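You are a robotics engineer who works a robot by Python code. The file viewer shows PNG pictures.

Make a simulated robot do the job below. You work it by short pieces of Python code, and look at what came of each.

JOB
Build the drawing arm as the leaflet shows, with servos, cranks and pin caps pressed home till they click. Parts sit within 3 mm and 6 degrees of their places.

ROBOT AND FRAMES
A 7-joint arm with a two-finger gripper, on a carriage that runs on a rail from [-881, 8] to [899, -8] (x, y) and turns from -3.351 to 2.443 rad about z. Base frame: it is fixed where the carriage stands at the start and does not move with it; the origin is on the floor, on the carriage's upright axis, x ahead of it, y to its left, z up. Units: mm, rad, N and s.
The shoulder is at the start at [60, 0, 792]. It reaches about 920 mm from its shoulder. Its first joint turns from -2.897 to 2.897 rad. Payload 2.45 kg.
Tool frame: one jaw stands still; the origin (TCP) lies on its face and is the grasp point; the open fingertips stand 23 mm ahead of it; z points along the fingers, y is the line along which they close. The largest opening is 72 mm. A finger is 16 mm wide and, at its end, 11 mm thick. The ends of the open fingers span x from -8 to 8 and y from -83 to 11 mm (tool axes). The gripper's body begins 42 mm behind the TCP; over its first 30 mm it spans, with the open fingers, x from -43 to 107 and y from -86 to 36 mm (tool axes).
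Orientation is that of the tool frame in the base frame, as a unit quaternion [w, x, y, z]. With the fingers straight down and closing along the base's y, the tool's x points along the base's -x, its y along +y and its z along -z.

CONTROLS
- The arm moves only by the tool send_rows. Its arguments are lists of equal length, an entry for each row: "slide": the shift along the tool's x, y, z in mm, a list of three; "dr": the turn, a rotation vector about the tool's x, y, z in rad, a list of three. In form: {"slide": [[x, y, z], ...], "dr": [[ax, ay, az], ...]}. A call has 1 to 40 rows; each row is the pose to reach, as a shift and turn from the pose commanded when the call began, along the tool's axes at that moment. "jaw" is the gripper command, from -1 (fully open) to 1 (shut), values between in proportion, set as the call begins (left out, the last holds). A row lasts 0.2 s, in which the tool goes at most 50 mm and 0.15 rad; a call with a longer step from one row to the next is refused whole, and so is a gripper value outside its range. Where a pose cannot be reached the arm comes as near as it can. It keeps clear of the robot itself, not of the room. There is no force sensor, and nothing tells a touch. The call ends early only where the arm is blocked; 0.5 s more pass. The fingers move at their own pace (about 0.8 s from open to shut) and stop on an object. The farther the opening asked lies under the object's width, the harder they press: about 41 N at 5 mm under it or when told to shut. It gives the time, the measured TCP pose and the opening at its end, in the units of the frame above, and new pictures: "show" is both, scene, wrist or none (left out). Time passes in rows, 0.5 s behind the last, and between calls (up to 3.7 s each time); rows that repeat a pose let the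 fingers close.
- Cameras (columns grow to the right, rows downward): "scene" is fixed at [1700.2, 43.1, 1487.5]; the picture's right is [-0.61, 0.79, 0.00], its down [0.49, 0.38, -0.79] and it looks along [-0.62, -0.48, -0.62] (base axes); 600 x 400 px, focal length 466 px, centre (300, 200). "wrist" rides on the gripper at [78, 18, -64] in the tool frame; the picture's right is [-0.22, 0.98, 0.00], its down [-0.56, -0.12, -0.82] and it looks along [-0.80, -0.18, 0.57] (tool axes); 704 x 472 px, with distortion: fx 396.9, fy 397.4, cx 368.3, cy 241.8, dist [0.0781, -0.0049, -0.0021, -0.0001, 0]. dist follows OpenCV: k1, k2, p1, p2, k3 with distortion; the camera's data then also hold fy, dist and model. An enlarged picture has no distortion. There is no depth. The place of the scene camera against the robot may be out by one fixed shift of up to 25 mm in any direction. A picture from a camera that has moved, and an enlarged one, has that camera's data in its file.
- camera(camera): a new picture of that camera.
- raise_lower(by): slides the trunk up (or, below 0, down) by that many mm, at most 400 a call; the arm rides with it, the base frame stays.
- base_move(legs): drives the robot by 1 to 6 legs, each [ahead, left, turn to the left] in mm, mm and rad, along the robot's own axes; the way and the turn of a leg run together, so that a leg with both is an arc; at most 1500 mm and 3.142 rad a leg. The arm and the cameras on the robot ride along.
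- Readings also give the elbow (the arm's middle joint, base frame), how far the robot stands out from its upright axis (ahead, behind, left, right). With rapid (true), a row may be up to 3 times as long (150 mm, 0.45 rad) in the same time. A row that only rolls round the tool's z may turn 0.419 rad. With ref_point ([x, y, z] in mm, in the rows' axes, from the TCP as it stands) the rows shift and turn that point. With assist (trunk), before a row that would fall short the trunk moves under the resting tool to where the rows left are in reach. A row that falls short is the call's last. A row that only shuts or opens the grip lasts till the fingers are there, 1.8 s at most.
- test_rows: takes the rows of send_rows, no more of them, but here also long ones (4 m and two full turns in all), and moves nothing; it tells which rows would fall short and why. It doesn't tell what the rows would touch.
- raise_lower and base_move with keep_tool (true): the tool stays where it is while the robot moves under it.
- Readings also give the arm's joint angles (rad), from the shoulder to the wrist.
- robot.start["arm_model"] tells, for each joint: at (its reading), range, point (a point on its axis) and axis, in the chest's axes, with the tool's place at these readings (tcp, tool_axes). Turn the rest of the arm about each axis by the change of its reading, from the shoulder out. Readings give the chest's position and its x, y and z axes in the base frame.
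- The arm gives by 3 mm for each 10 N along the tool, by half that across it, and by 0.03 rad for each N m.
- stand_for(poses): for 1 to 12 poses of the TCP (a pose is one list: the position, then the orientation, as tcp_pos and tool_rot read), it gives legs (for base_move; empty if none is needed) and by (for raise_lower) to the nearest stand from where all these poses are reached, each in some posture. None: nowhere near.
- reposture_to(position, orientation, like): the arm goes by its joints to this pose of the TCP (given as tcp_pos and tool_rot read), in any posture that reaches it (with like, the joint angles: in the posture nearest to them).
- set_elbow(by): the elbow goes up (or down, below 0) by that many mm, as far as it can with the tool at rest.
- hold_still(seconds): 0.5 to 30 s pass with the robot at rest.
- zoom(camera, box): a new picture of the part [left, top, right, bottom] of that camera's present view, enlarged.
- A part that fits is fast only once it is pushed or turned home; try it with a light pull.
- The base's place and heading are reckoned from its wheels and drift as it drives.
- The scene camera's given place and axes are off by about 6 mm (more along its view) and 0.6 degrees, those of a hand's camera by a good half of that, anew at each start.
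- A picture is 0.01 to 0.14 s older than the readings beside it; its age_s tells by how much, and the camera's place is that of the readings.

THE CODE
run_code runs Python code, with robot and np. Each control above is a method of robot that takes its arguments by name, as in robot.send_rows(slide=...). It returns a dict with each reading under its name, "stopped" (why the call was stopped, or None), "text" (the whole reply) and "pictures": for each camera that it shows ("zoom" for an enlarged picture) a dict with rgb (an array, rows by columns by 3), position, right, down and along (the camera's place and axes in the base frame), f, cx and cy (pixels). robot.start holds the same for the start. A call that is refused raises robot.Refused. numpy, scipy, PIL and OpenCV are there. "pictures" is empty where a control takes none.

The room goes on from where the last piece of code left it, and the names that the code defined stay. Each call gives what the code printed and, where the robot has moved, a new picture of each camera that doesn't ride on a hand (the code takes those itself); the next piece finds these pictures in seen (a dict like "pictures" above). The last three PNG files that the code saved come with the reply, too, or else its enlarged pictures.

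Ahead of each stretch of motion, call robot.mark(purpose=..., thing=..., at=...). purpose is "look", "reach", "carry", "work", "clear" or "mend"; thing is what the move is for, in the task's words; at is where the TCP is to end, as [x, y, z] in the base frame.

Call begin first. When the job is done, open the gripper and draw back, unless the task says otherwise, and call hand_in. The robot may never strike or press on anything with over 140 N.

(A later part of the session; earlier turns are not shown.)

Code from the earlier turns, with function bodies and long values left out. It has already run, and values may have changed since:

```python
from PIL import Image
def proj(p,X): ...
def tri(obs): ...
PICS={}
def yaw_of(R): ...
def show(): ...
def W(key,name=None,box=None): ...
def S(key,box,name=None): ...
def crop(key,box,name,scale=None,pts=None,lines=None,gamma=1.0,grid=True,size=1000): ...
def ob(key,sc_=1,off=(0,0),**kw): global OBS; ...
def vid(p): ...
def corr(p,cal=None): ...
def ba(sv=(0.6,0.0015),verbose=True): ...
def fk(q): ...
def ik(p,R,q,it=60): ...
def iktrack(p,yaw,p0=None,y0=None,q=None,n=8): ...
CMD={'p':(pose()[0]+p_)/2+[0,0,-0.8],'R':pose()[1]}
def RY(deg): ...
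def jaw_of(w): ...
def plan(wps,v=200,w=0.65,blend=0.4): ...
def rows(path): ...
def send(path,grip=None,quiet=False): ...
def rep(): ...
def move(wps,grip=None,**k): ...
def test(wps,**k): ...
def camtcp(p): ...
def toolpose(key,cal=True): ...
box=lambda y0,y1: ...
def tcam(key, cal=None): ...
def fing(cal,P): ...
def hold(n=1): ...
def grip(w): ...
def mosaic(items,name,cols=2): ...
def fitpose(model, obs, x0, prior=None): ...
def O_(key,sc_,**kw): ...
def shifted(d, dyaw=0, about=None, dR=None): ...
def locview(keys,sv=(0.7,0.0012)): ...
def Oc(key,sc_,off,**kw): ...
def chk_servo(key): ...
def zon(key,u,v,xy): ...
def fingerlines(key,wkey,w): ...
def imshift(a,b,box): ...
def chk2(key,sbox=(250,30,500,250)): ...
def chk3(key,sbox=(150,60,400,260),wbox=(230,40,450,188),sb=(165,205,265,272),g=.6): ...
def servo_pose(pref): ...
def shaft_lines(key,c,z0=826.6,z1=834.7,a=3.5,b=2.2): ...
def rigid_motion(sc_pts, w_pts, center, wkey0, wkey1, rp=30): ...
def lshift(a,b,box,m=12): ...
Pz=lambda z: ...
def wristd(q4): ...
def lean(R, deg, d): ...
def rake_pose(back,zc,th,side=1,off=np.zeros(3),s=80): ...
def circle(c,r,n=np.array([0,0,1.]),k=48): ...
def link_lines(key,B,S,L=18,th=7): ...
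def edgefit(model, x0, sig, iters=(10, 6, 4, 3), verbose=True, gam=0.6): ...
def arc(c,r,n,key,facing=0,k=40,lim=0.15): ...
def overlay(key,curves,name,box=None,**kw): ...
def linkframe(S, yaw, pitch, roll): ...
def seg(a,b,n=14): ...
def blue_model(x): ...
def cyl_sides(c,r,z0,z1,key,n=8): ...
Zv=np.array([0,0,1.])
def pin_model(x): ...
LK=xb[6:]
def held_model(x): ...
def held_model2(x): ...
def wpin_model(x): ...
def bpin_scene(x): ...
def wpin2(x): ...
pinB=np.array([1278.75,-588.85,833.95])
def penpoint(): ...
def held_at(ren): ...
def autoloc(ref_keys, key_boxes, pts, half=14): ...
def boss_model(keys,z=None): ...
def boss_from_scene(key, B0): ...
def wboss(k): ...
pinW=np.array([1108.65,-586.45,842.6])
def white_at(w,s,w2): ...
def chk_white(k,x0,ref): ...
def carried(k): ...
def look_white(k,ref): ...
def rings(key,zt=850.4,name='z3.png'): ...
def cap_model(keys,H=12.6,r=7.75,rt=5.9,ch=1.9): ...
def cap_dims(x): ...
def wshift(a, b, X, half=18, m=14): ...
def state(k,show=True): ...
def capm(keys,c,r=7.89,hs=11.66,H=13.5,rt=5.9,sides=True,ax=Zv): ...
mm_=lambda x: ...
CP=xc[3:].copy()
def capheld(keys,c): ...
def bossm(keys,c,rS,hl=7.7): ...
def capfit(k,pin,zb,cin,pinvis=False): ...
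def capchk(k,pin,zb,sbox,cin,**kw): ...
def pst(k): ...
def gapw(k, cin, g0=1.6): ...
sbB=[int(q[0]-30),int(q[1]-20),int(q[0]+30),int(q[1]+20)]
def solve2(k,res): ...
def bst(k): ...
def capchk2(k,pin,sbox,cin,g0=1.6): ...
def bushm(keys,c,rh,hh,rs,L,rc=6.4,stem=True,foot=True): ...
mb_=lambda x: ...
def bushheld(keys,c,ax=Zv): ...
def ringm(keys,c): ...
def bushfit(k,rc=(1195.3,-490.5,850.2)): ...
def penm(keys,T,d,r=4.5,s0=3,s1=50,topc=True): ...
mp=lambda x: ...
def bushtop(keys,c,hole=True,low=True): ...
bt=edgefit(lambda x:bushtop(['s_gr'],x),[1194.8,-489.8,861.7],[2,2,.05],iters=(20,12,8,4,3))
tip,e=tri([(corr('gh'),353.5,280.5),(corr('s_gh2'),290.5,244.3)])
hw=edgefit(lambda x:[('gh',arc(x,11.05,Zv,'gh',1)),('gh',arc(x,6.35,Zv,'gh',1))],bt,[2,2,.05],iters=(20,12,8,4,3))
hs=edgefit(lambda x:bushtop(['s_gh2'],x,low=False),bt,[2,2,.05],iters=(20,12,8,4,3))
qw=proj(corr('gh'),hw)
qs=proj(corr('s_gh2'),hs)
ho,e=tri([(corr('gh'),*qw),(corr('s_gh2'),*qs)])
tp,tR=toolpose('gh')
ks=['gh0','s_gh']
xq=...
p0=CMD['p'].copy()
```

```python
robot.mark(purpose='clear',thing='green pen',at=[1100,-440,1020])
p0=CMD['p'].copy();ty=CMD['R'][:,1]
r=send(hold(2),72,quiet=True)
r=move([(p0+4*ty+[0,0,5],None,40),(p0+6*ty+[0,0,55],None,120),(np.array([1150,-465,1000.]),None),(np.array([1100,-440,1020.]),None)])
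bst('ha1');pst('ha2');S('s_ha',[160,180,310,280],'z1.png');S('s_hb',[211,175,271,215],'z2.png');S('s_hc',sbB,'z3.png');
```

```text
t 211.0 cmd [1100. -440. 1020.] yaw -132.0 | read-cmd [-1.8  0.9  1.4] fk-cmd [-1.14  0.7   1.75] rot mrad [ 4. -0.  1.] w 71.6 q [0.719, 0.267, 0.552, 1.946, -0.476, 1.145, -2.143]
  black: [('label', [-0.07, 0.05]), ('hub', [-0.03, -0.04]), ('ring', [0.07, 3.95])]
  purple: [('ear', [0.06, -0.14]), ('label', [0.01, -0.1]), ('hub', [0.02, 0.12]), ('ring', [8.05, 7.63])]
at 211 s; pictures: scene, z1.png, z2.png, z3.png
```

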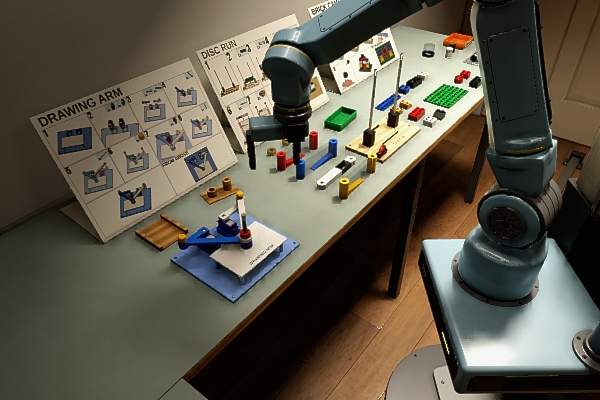

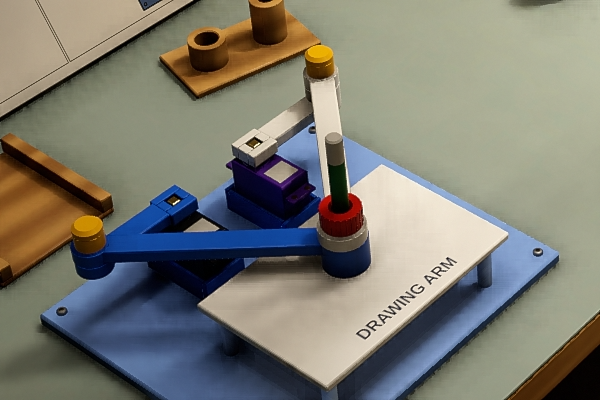

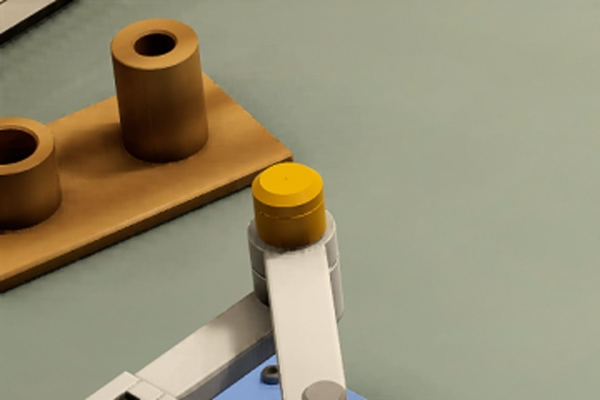

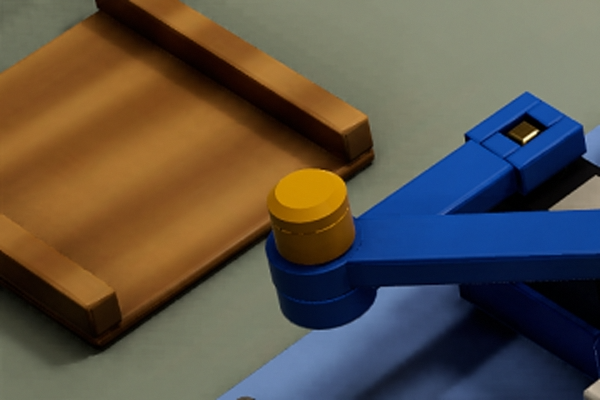

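```python
for k,pin,zb in(('s_hb',pinW,850.3),('s_hc',pinB,841.9)):
    c=edgefit(lambda x:capm([k],x,*CP),[*pin[:2],zb+.6],[1,1,.03],iters=(15,8,4,3),verbose=False)
    b=edgefit(lambda x:[(k,arc(x-Zv*7.7,LK[2],Zv,k,1))]+cyl_sides(x,LK[2],x[2]-7,x[2]-1,k,10),[*pin[:2],zb],[1,1,.03],iters=(15,8,4,3),verbose=False)
    q=proj(corr(k),c);print(k,'cap',c,'link',b,'cap bottom z if on the link axis',zon(k,*q,b),'on pin axis',zon(k,*q,pin))
S('s_hd',[207,192,285,258])
xp=edgefit(lambda x:penm(['s_hd'],x[:3],[0,0],4.4,s0=2,s1=38),[1195,-490,908],[1,1,.05],iters=(15,8,4,3));print('pen top',zon('s_hd',*proj(corr('s_hd'),xp),bt))
S('s_he',[20,50,250,250],'z1.png')
a0=robot.start['pictures']['scene']['rgb'];a1=robot.camera(camera='scene')['pictures']['scene']['rgb']
Image.fromarray(np.concatenate([a0,a1],0)).resize((1050,1400),Image.LANCZOS).save('z2.png')
S('s_hf',[165,140,235,195],'z3.png');
```

```text
s_hb cap [1108.41 -586.95  850.9 ] link [1109.01 -586.27  850.3 ] cap bottom z if on the link axis (np.float64(851.6), np.float64(0.02)) on pin axis (np.float64(851.31), np.float64(0.16))
s_hc cap [1278.63 -589.24  842.5 ] link [1278.84 -589.26  841.9 ] cap bottom z if on the link axis (np.float64(842.59), np.float64(0.19)) on pin axis (np.float64(842.85), np.float64(0.11))
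fit [1194.5  -490.29  908.  ] med res mm 0.07 n 67
pen top (np.float64(907.63), np.float64(0.45))
at 211 s; pictures: z1.png, z2.png, z3.png
```

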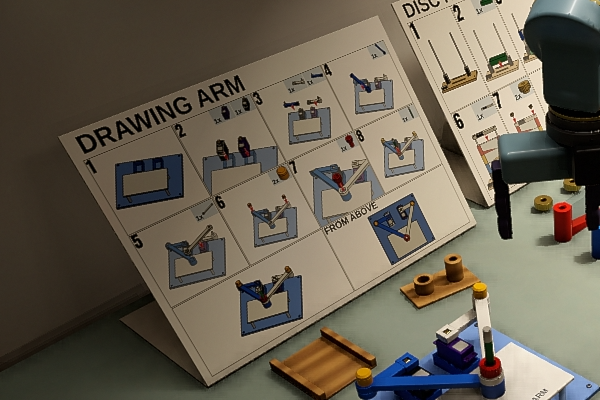

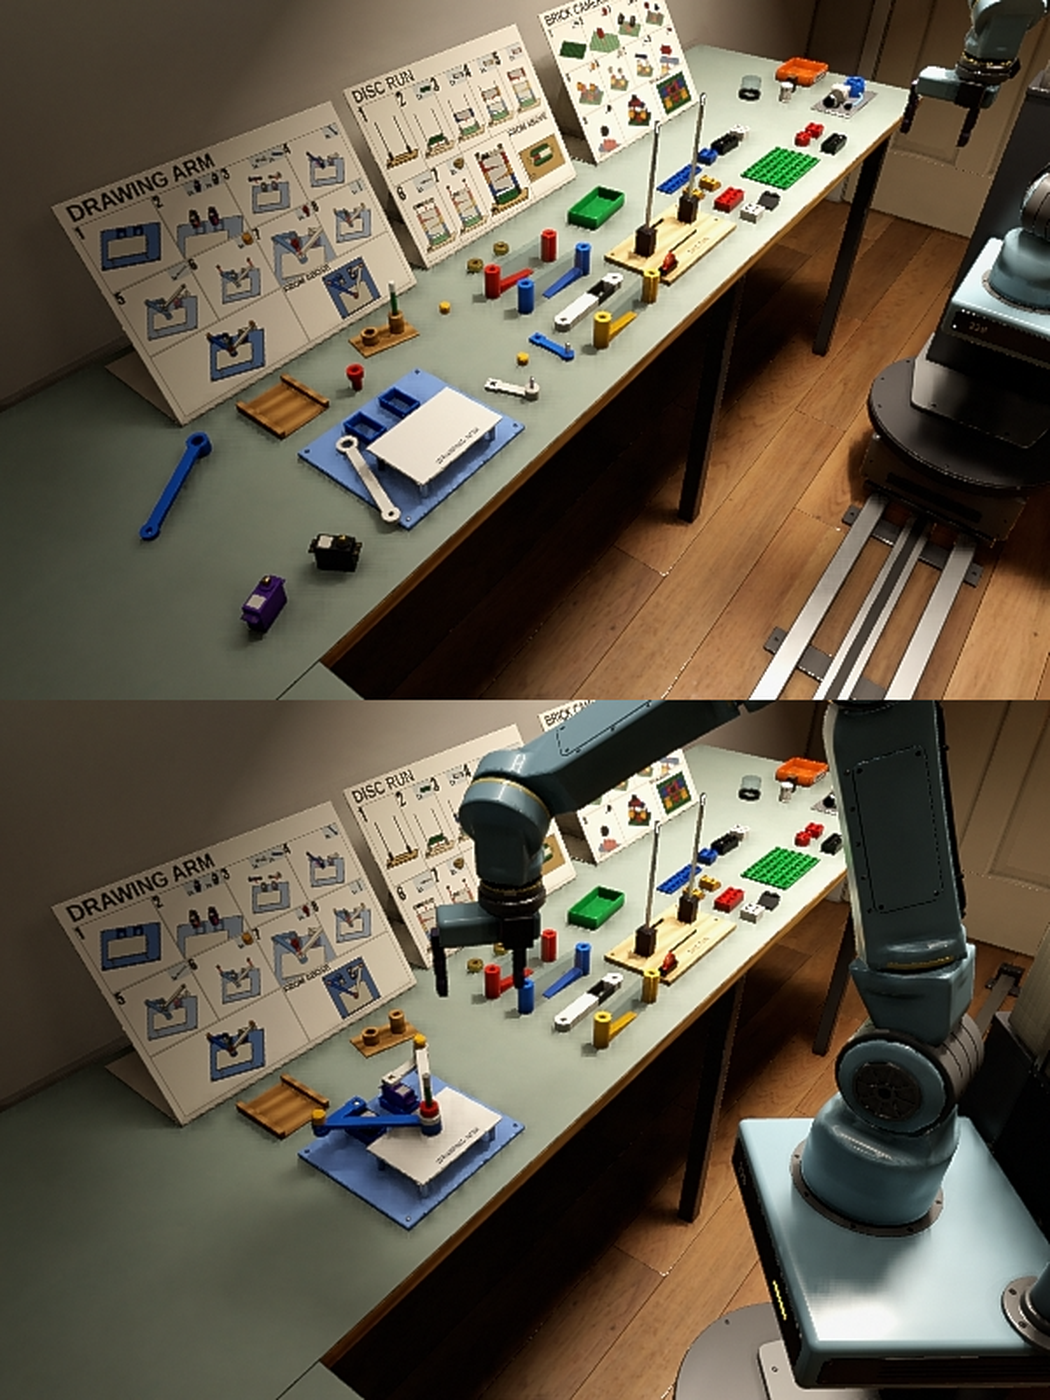

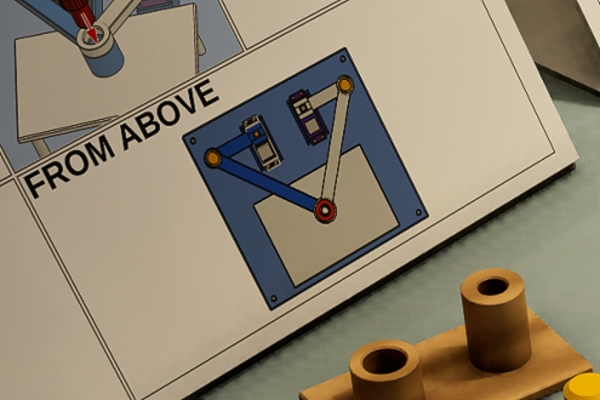

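```python
def strip(items,name,sc):
    ims=[crop(k,b,None,scale=sc,gamma=.5) for k,b in items];I=Image.new('RGB',(sum(i.width for i in ims),ims[0].height));x=0
    for i in ims: I.paste(i,(x,0));x+=i.width
    I.save(name)
strip([('s_el',[255,160,365,335]),('s_eo',[255,160,365,335]),('s_hc',[255,160,365,335])],'z1.png',4)
strip([('s_dk',[240,150,350,325]),('s_dn',[240,150,350,325]),('s_hb',[240,150,350,325])],'z2.png',4)
S('s_hg',[340,115,430,175])
A=Image.fromarray(a0).crop((340,115,430,175)).resize((600,400),Image.BICUBIC);B=Image.fromarray(a1).crop((340,115,430,175)).resize((600,400),Image.BICUBIC)
I=Image.new('RGB',(1200,800));I.paste(A,(0,0));I.paste(B,(600,0));I.paste(Image.fromarray(PICS['s_hg']['rgb']),(600,400));I.save('z3.png')
```

```text
at 211 s; pictures: z1.png, z2.png, z3.png
```

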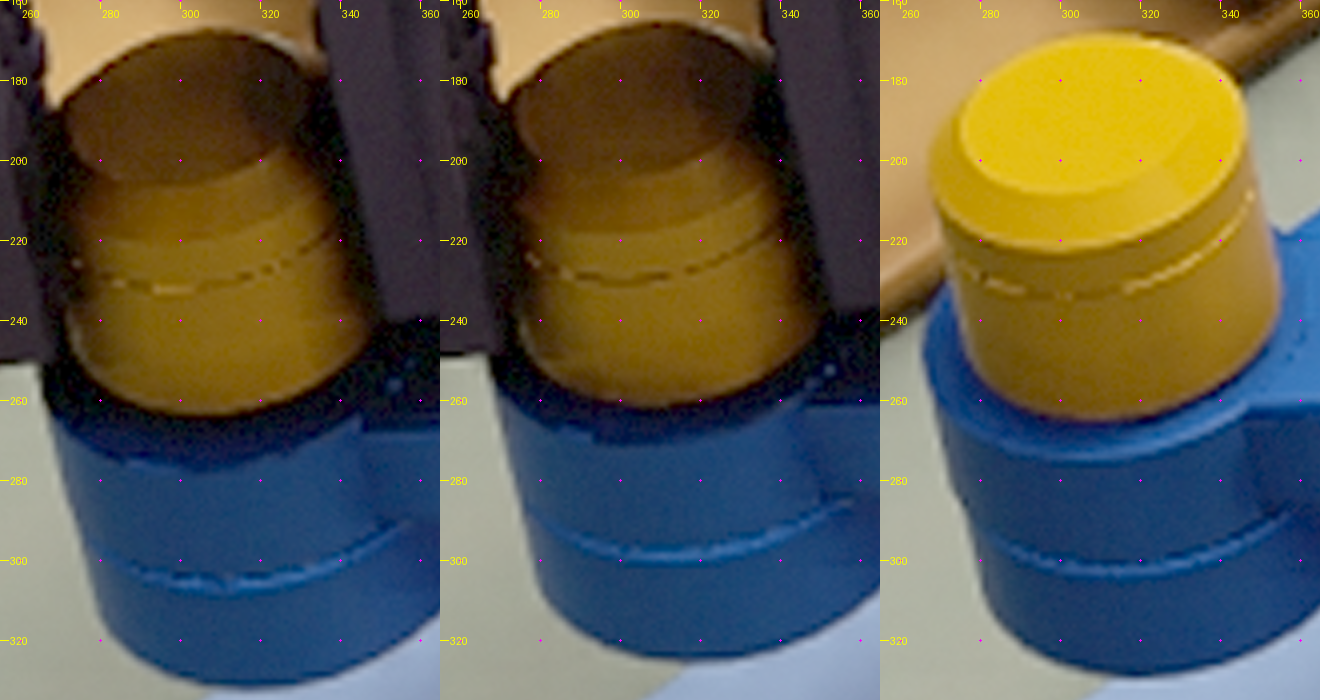

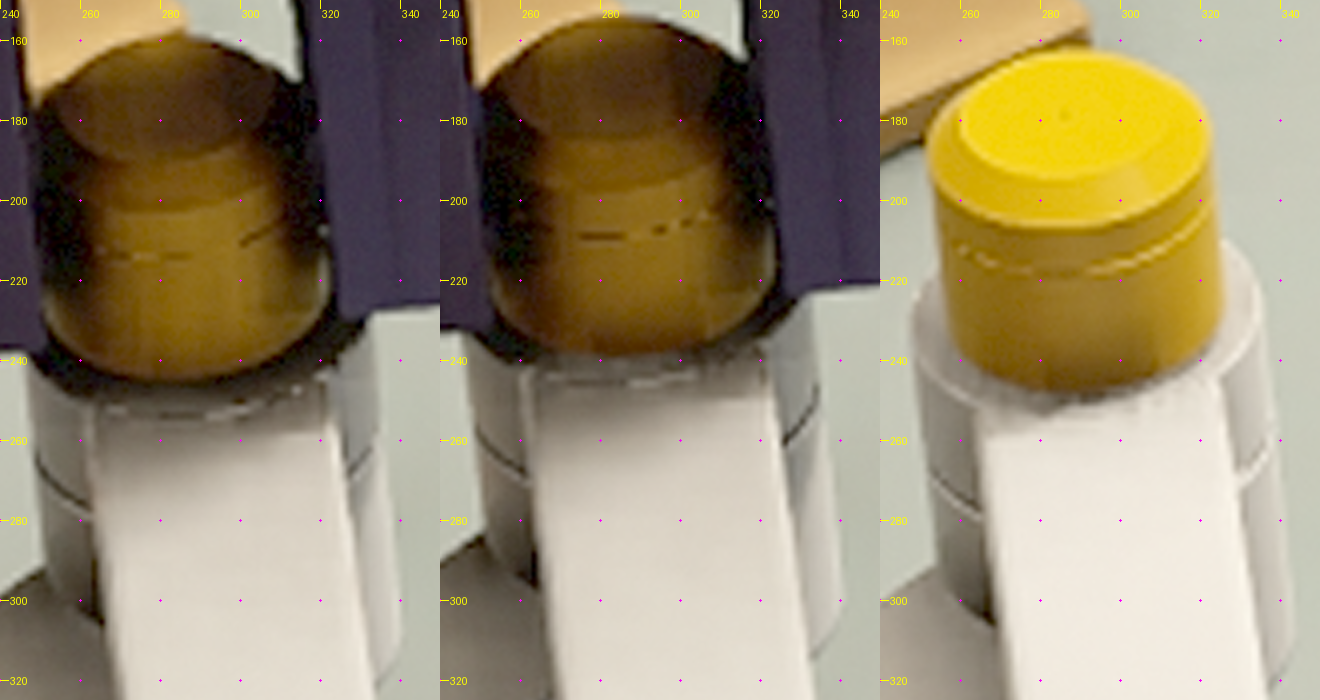

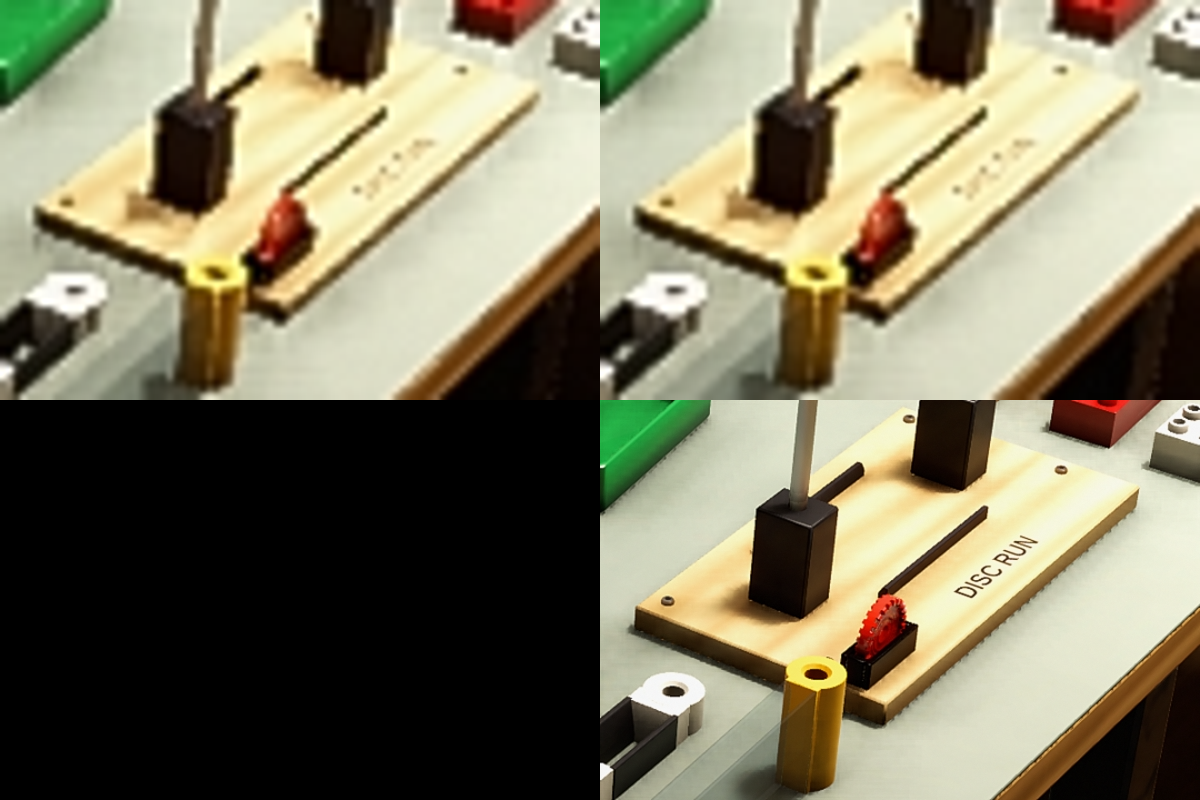

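Request:
hand_in()

```text
Handed in.
```

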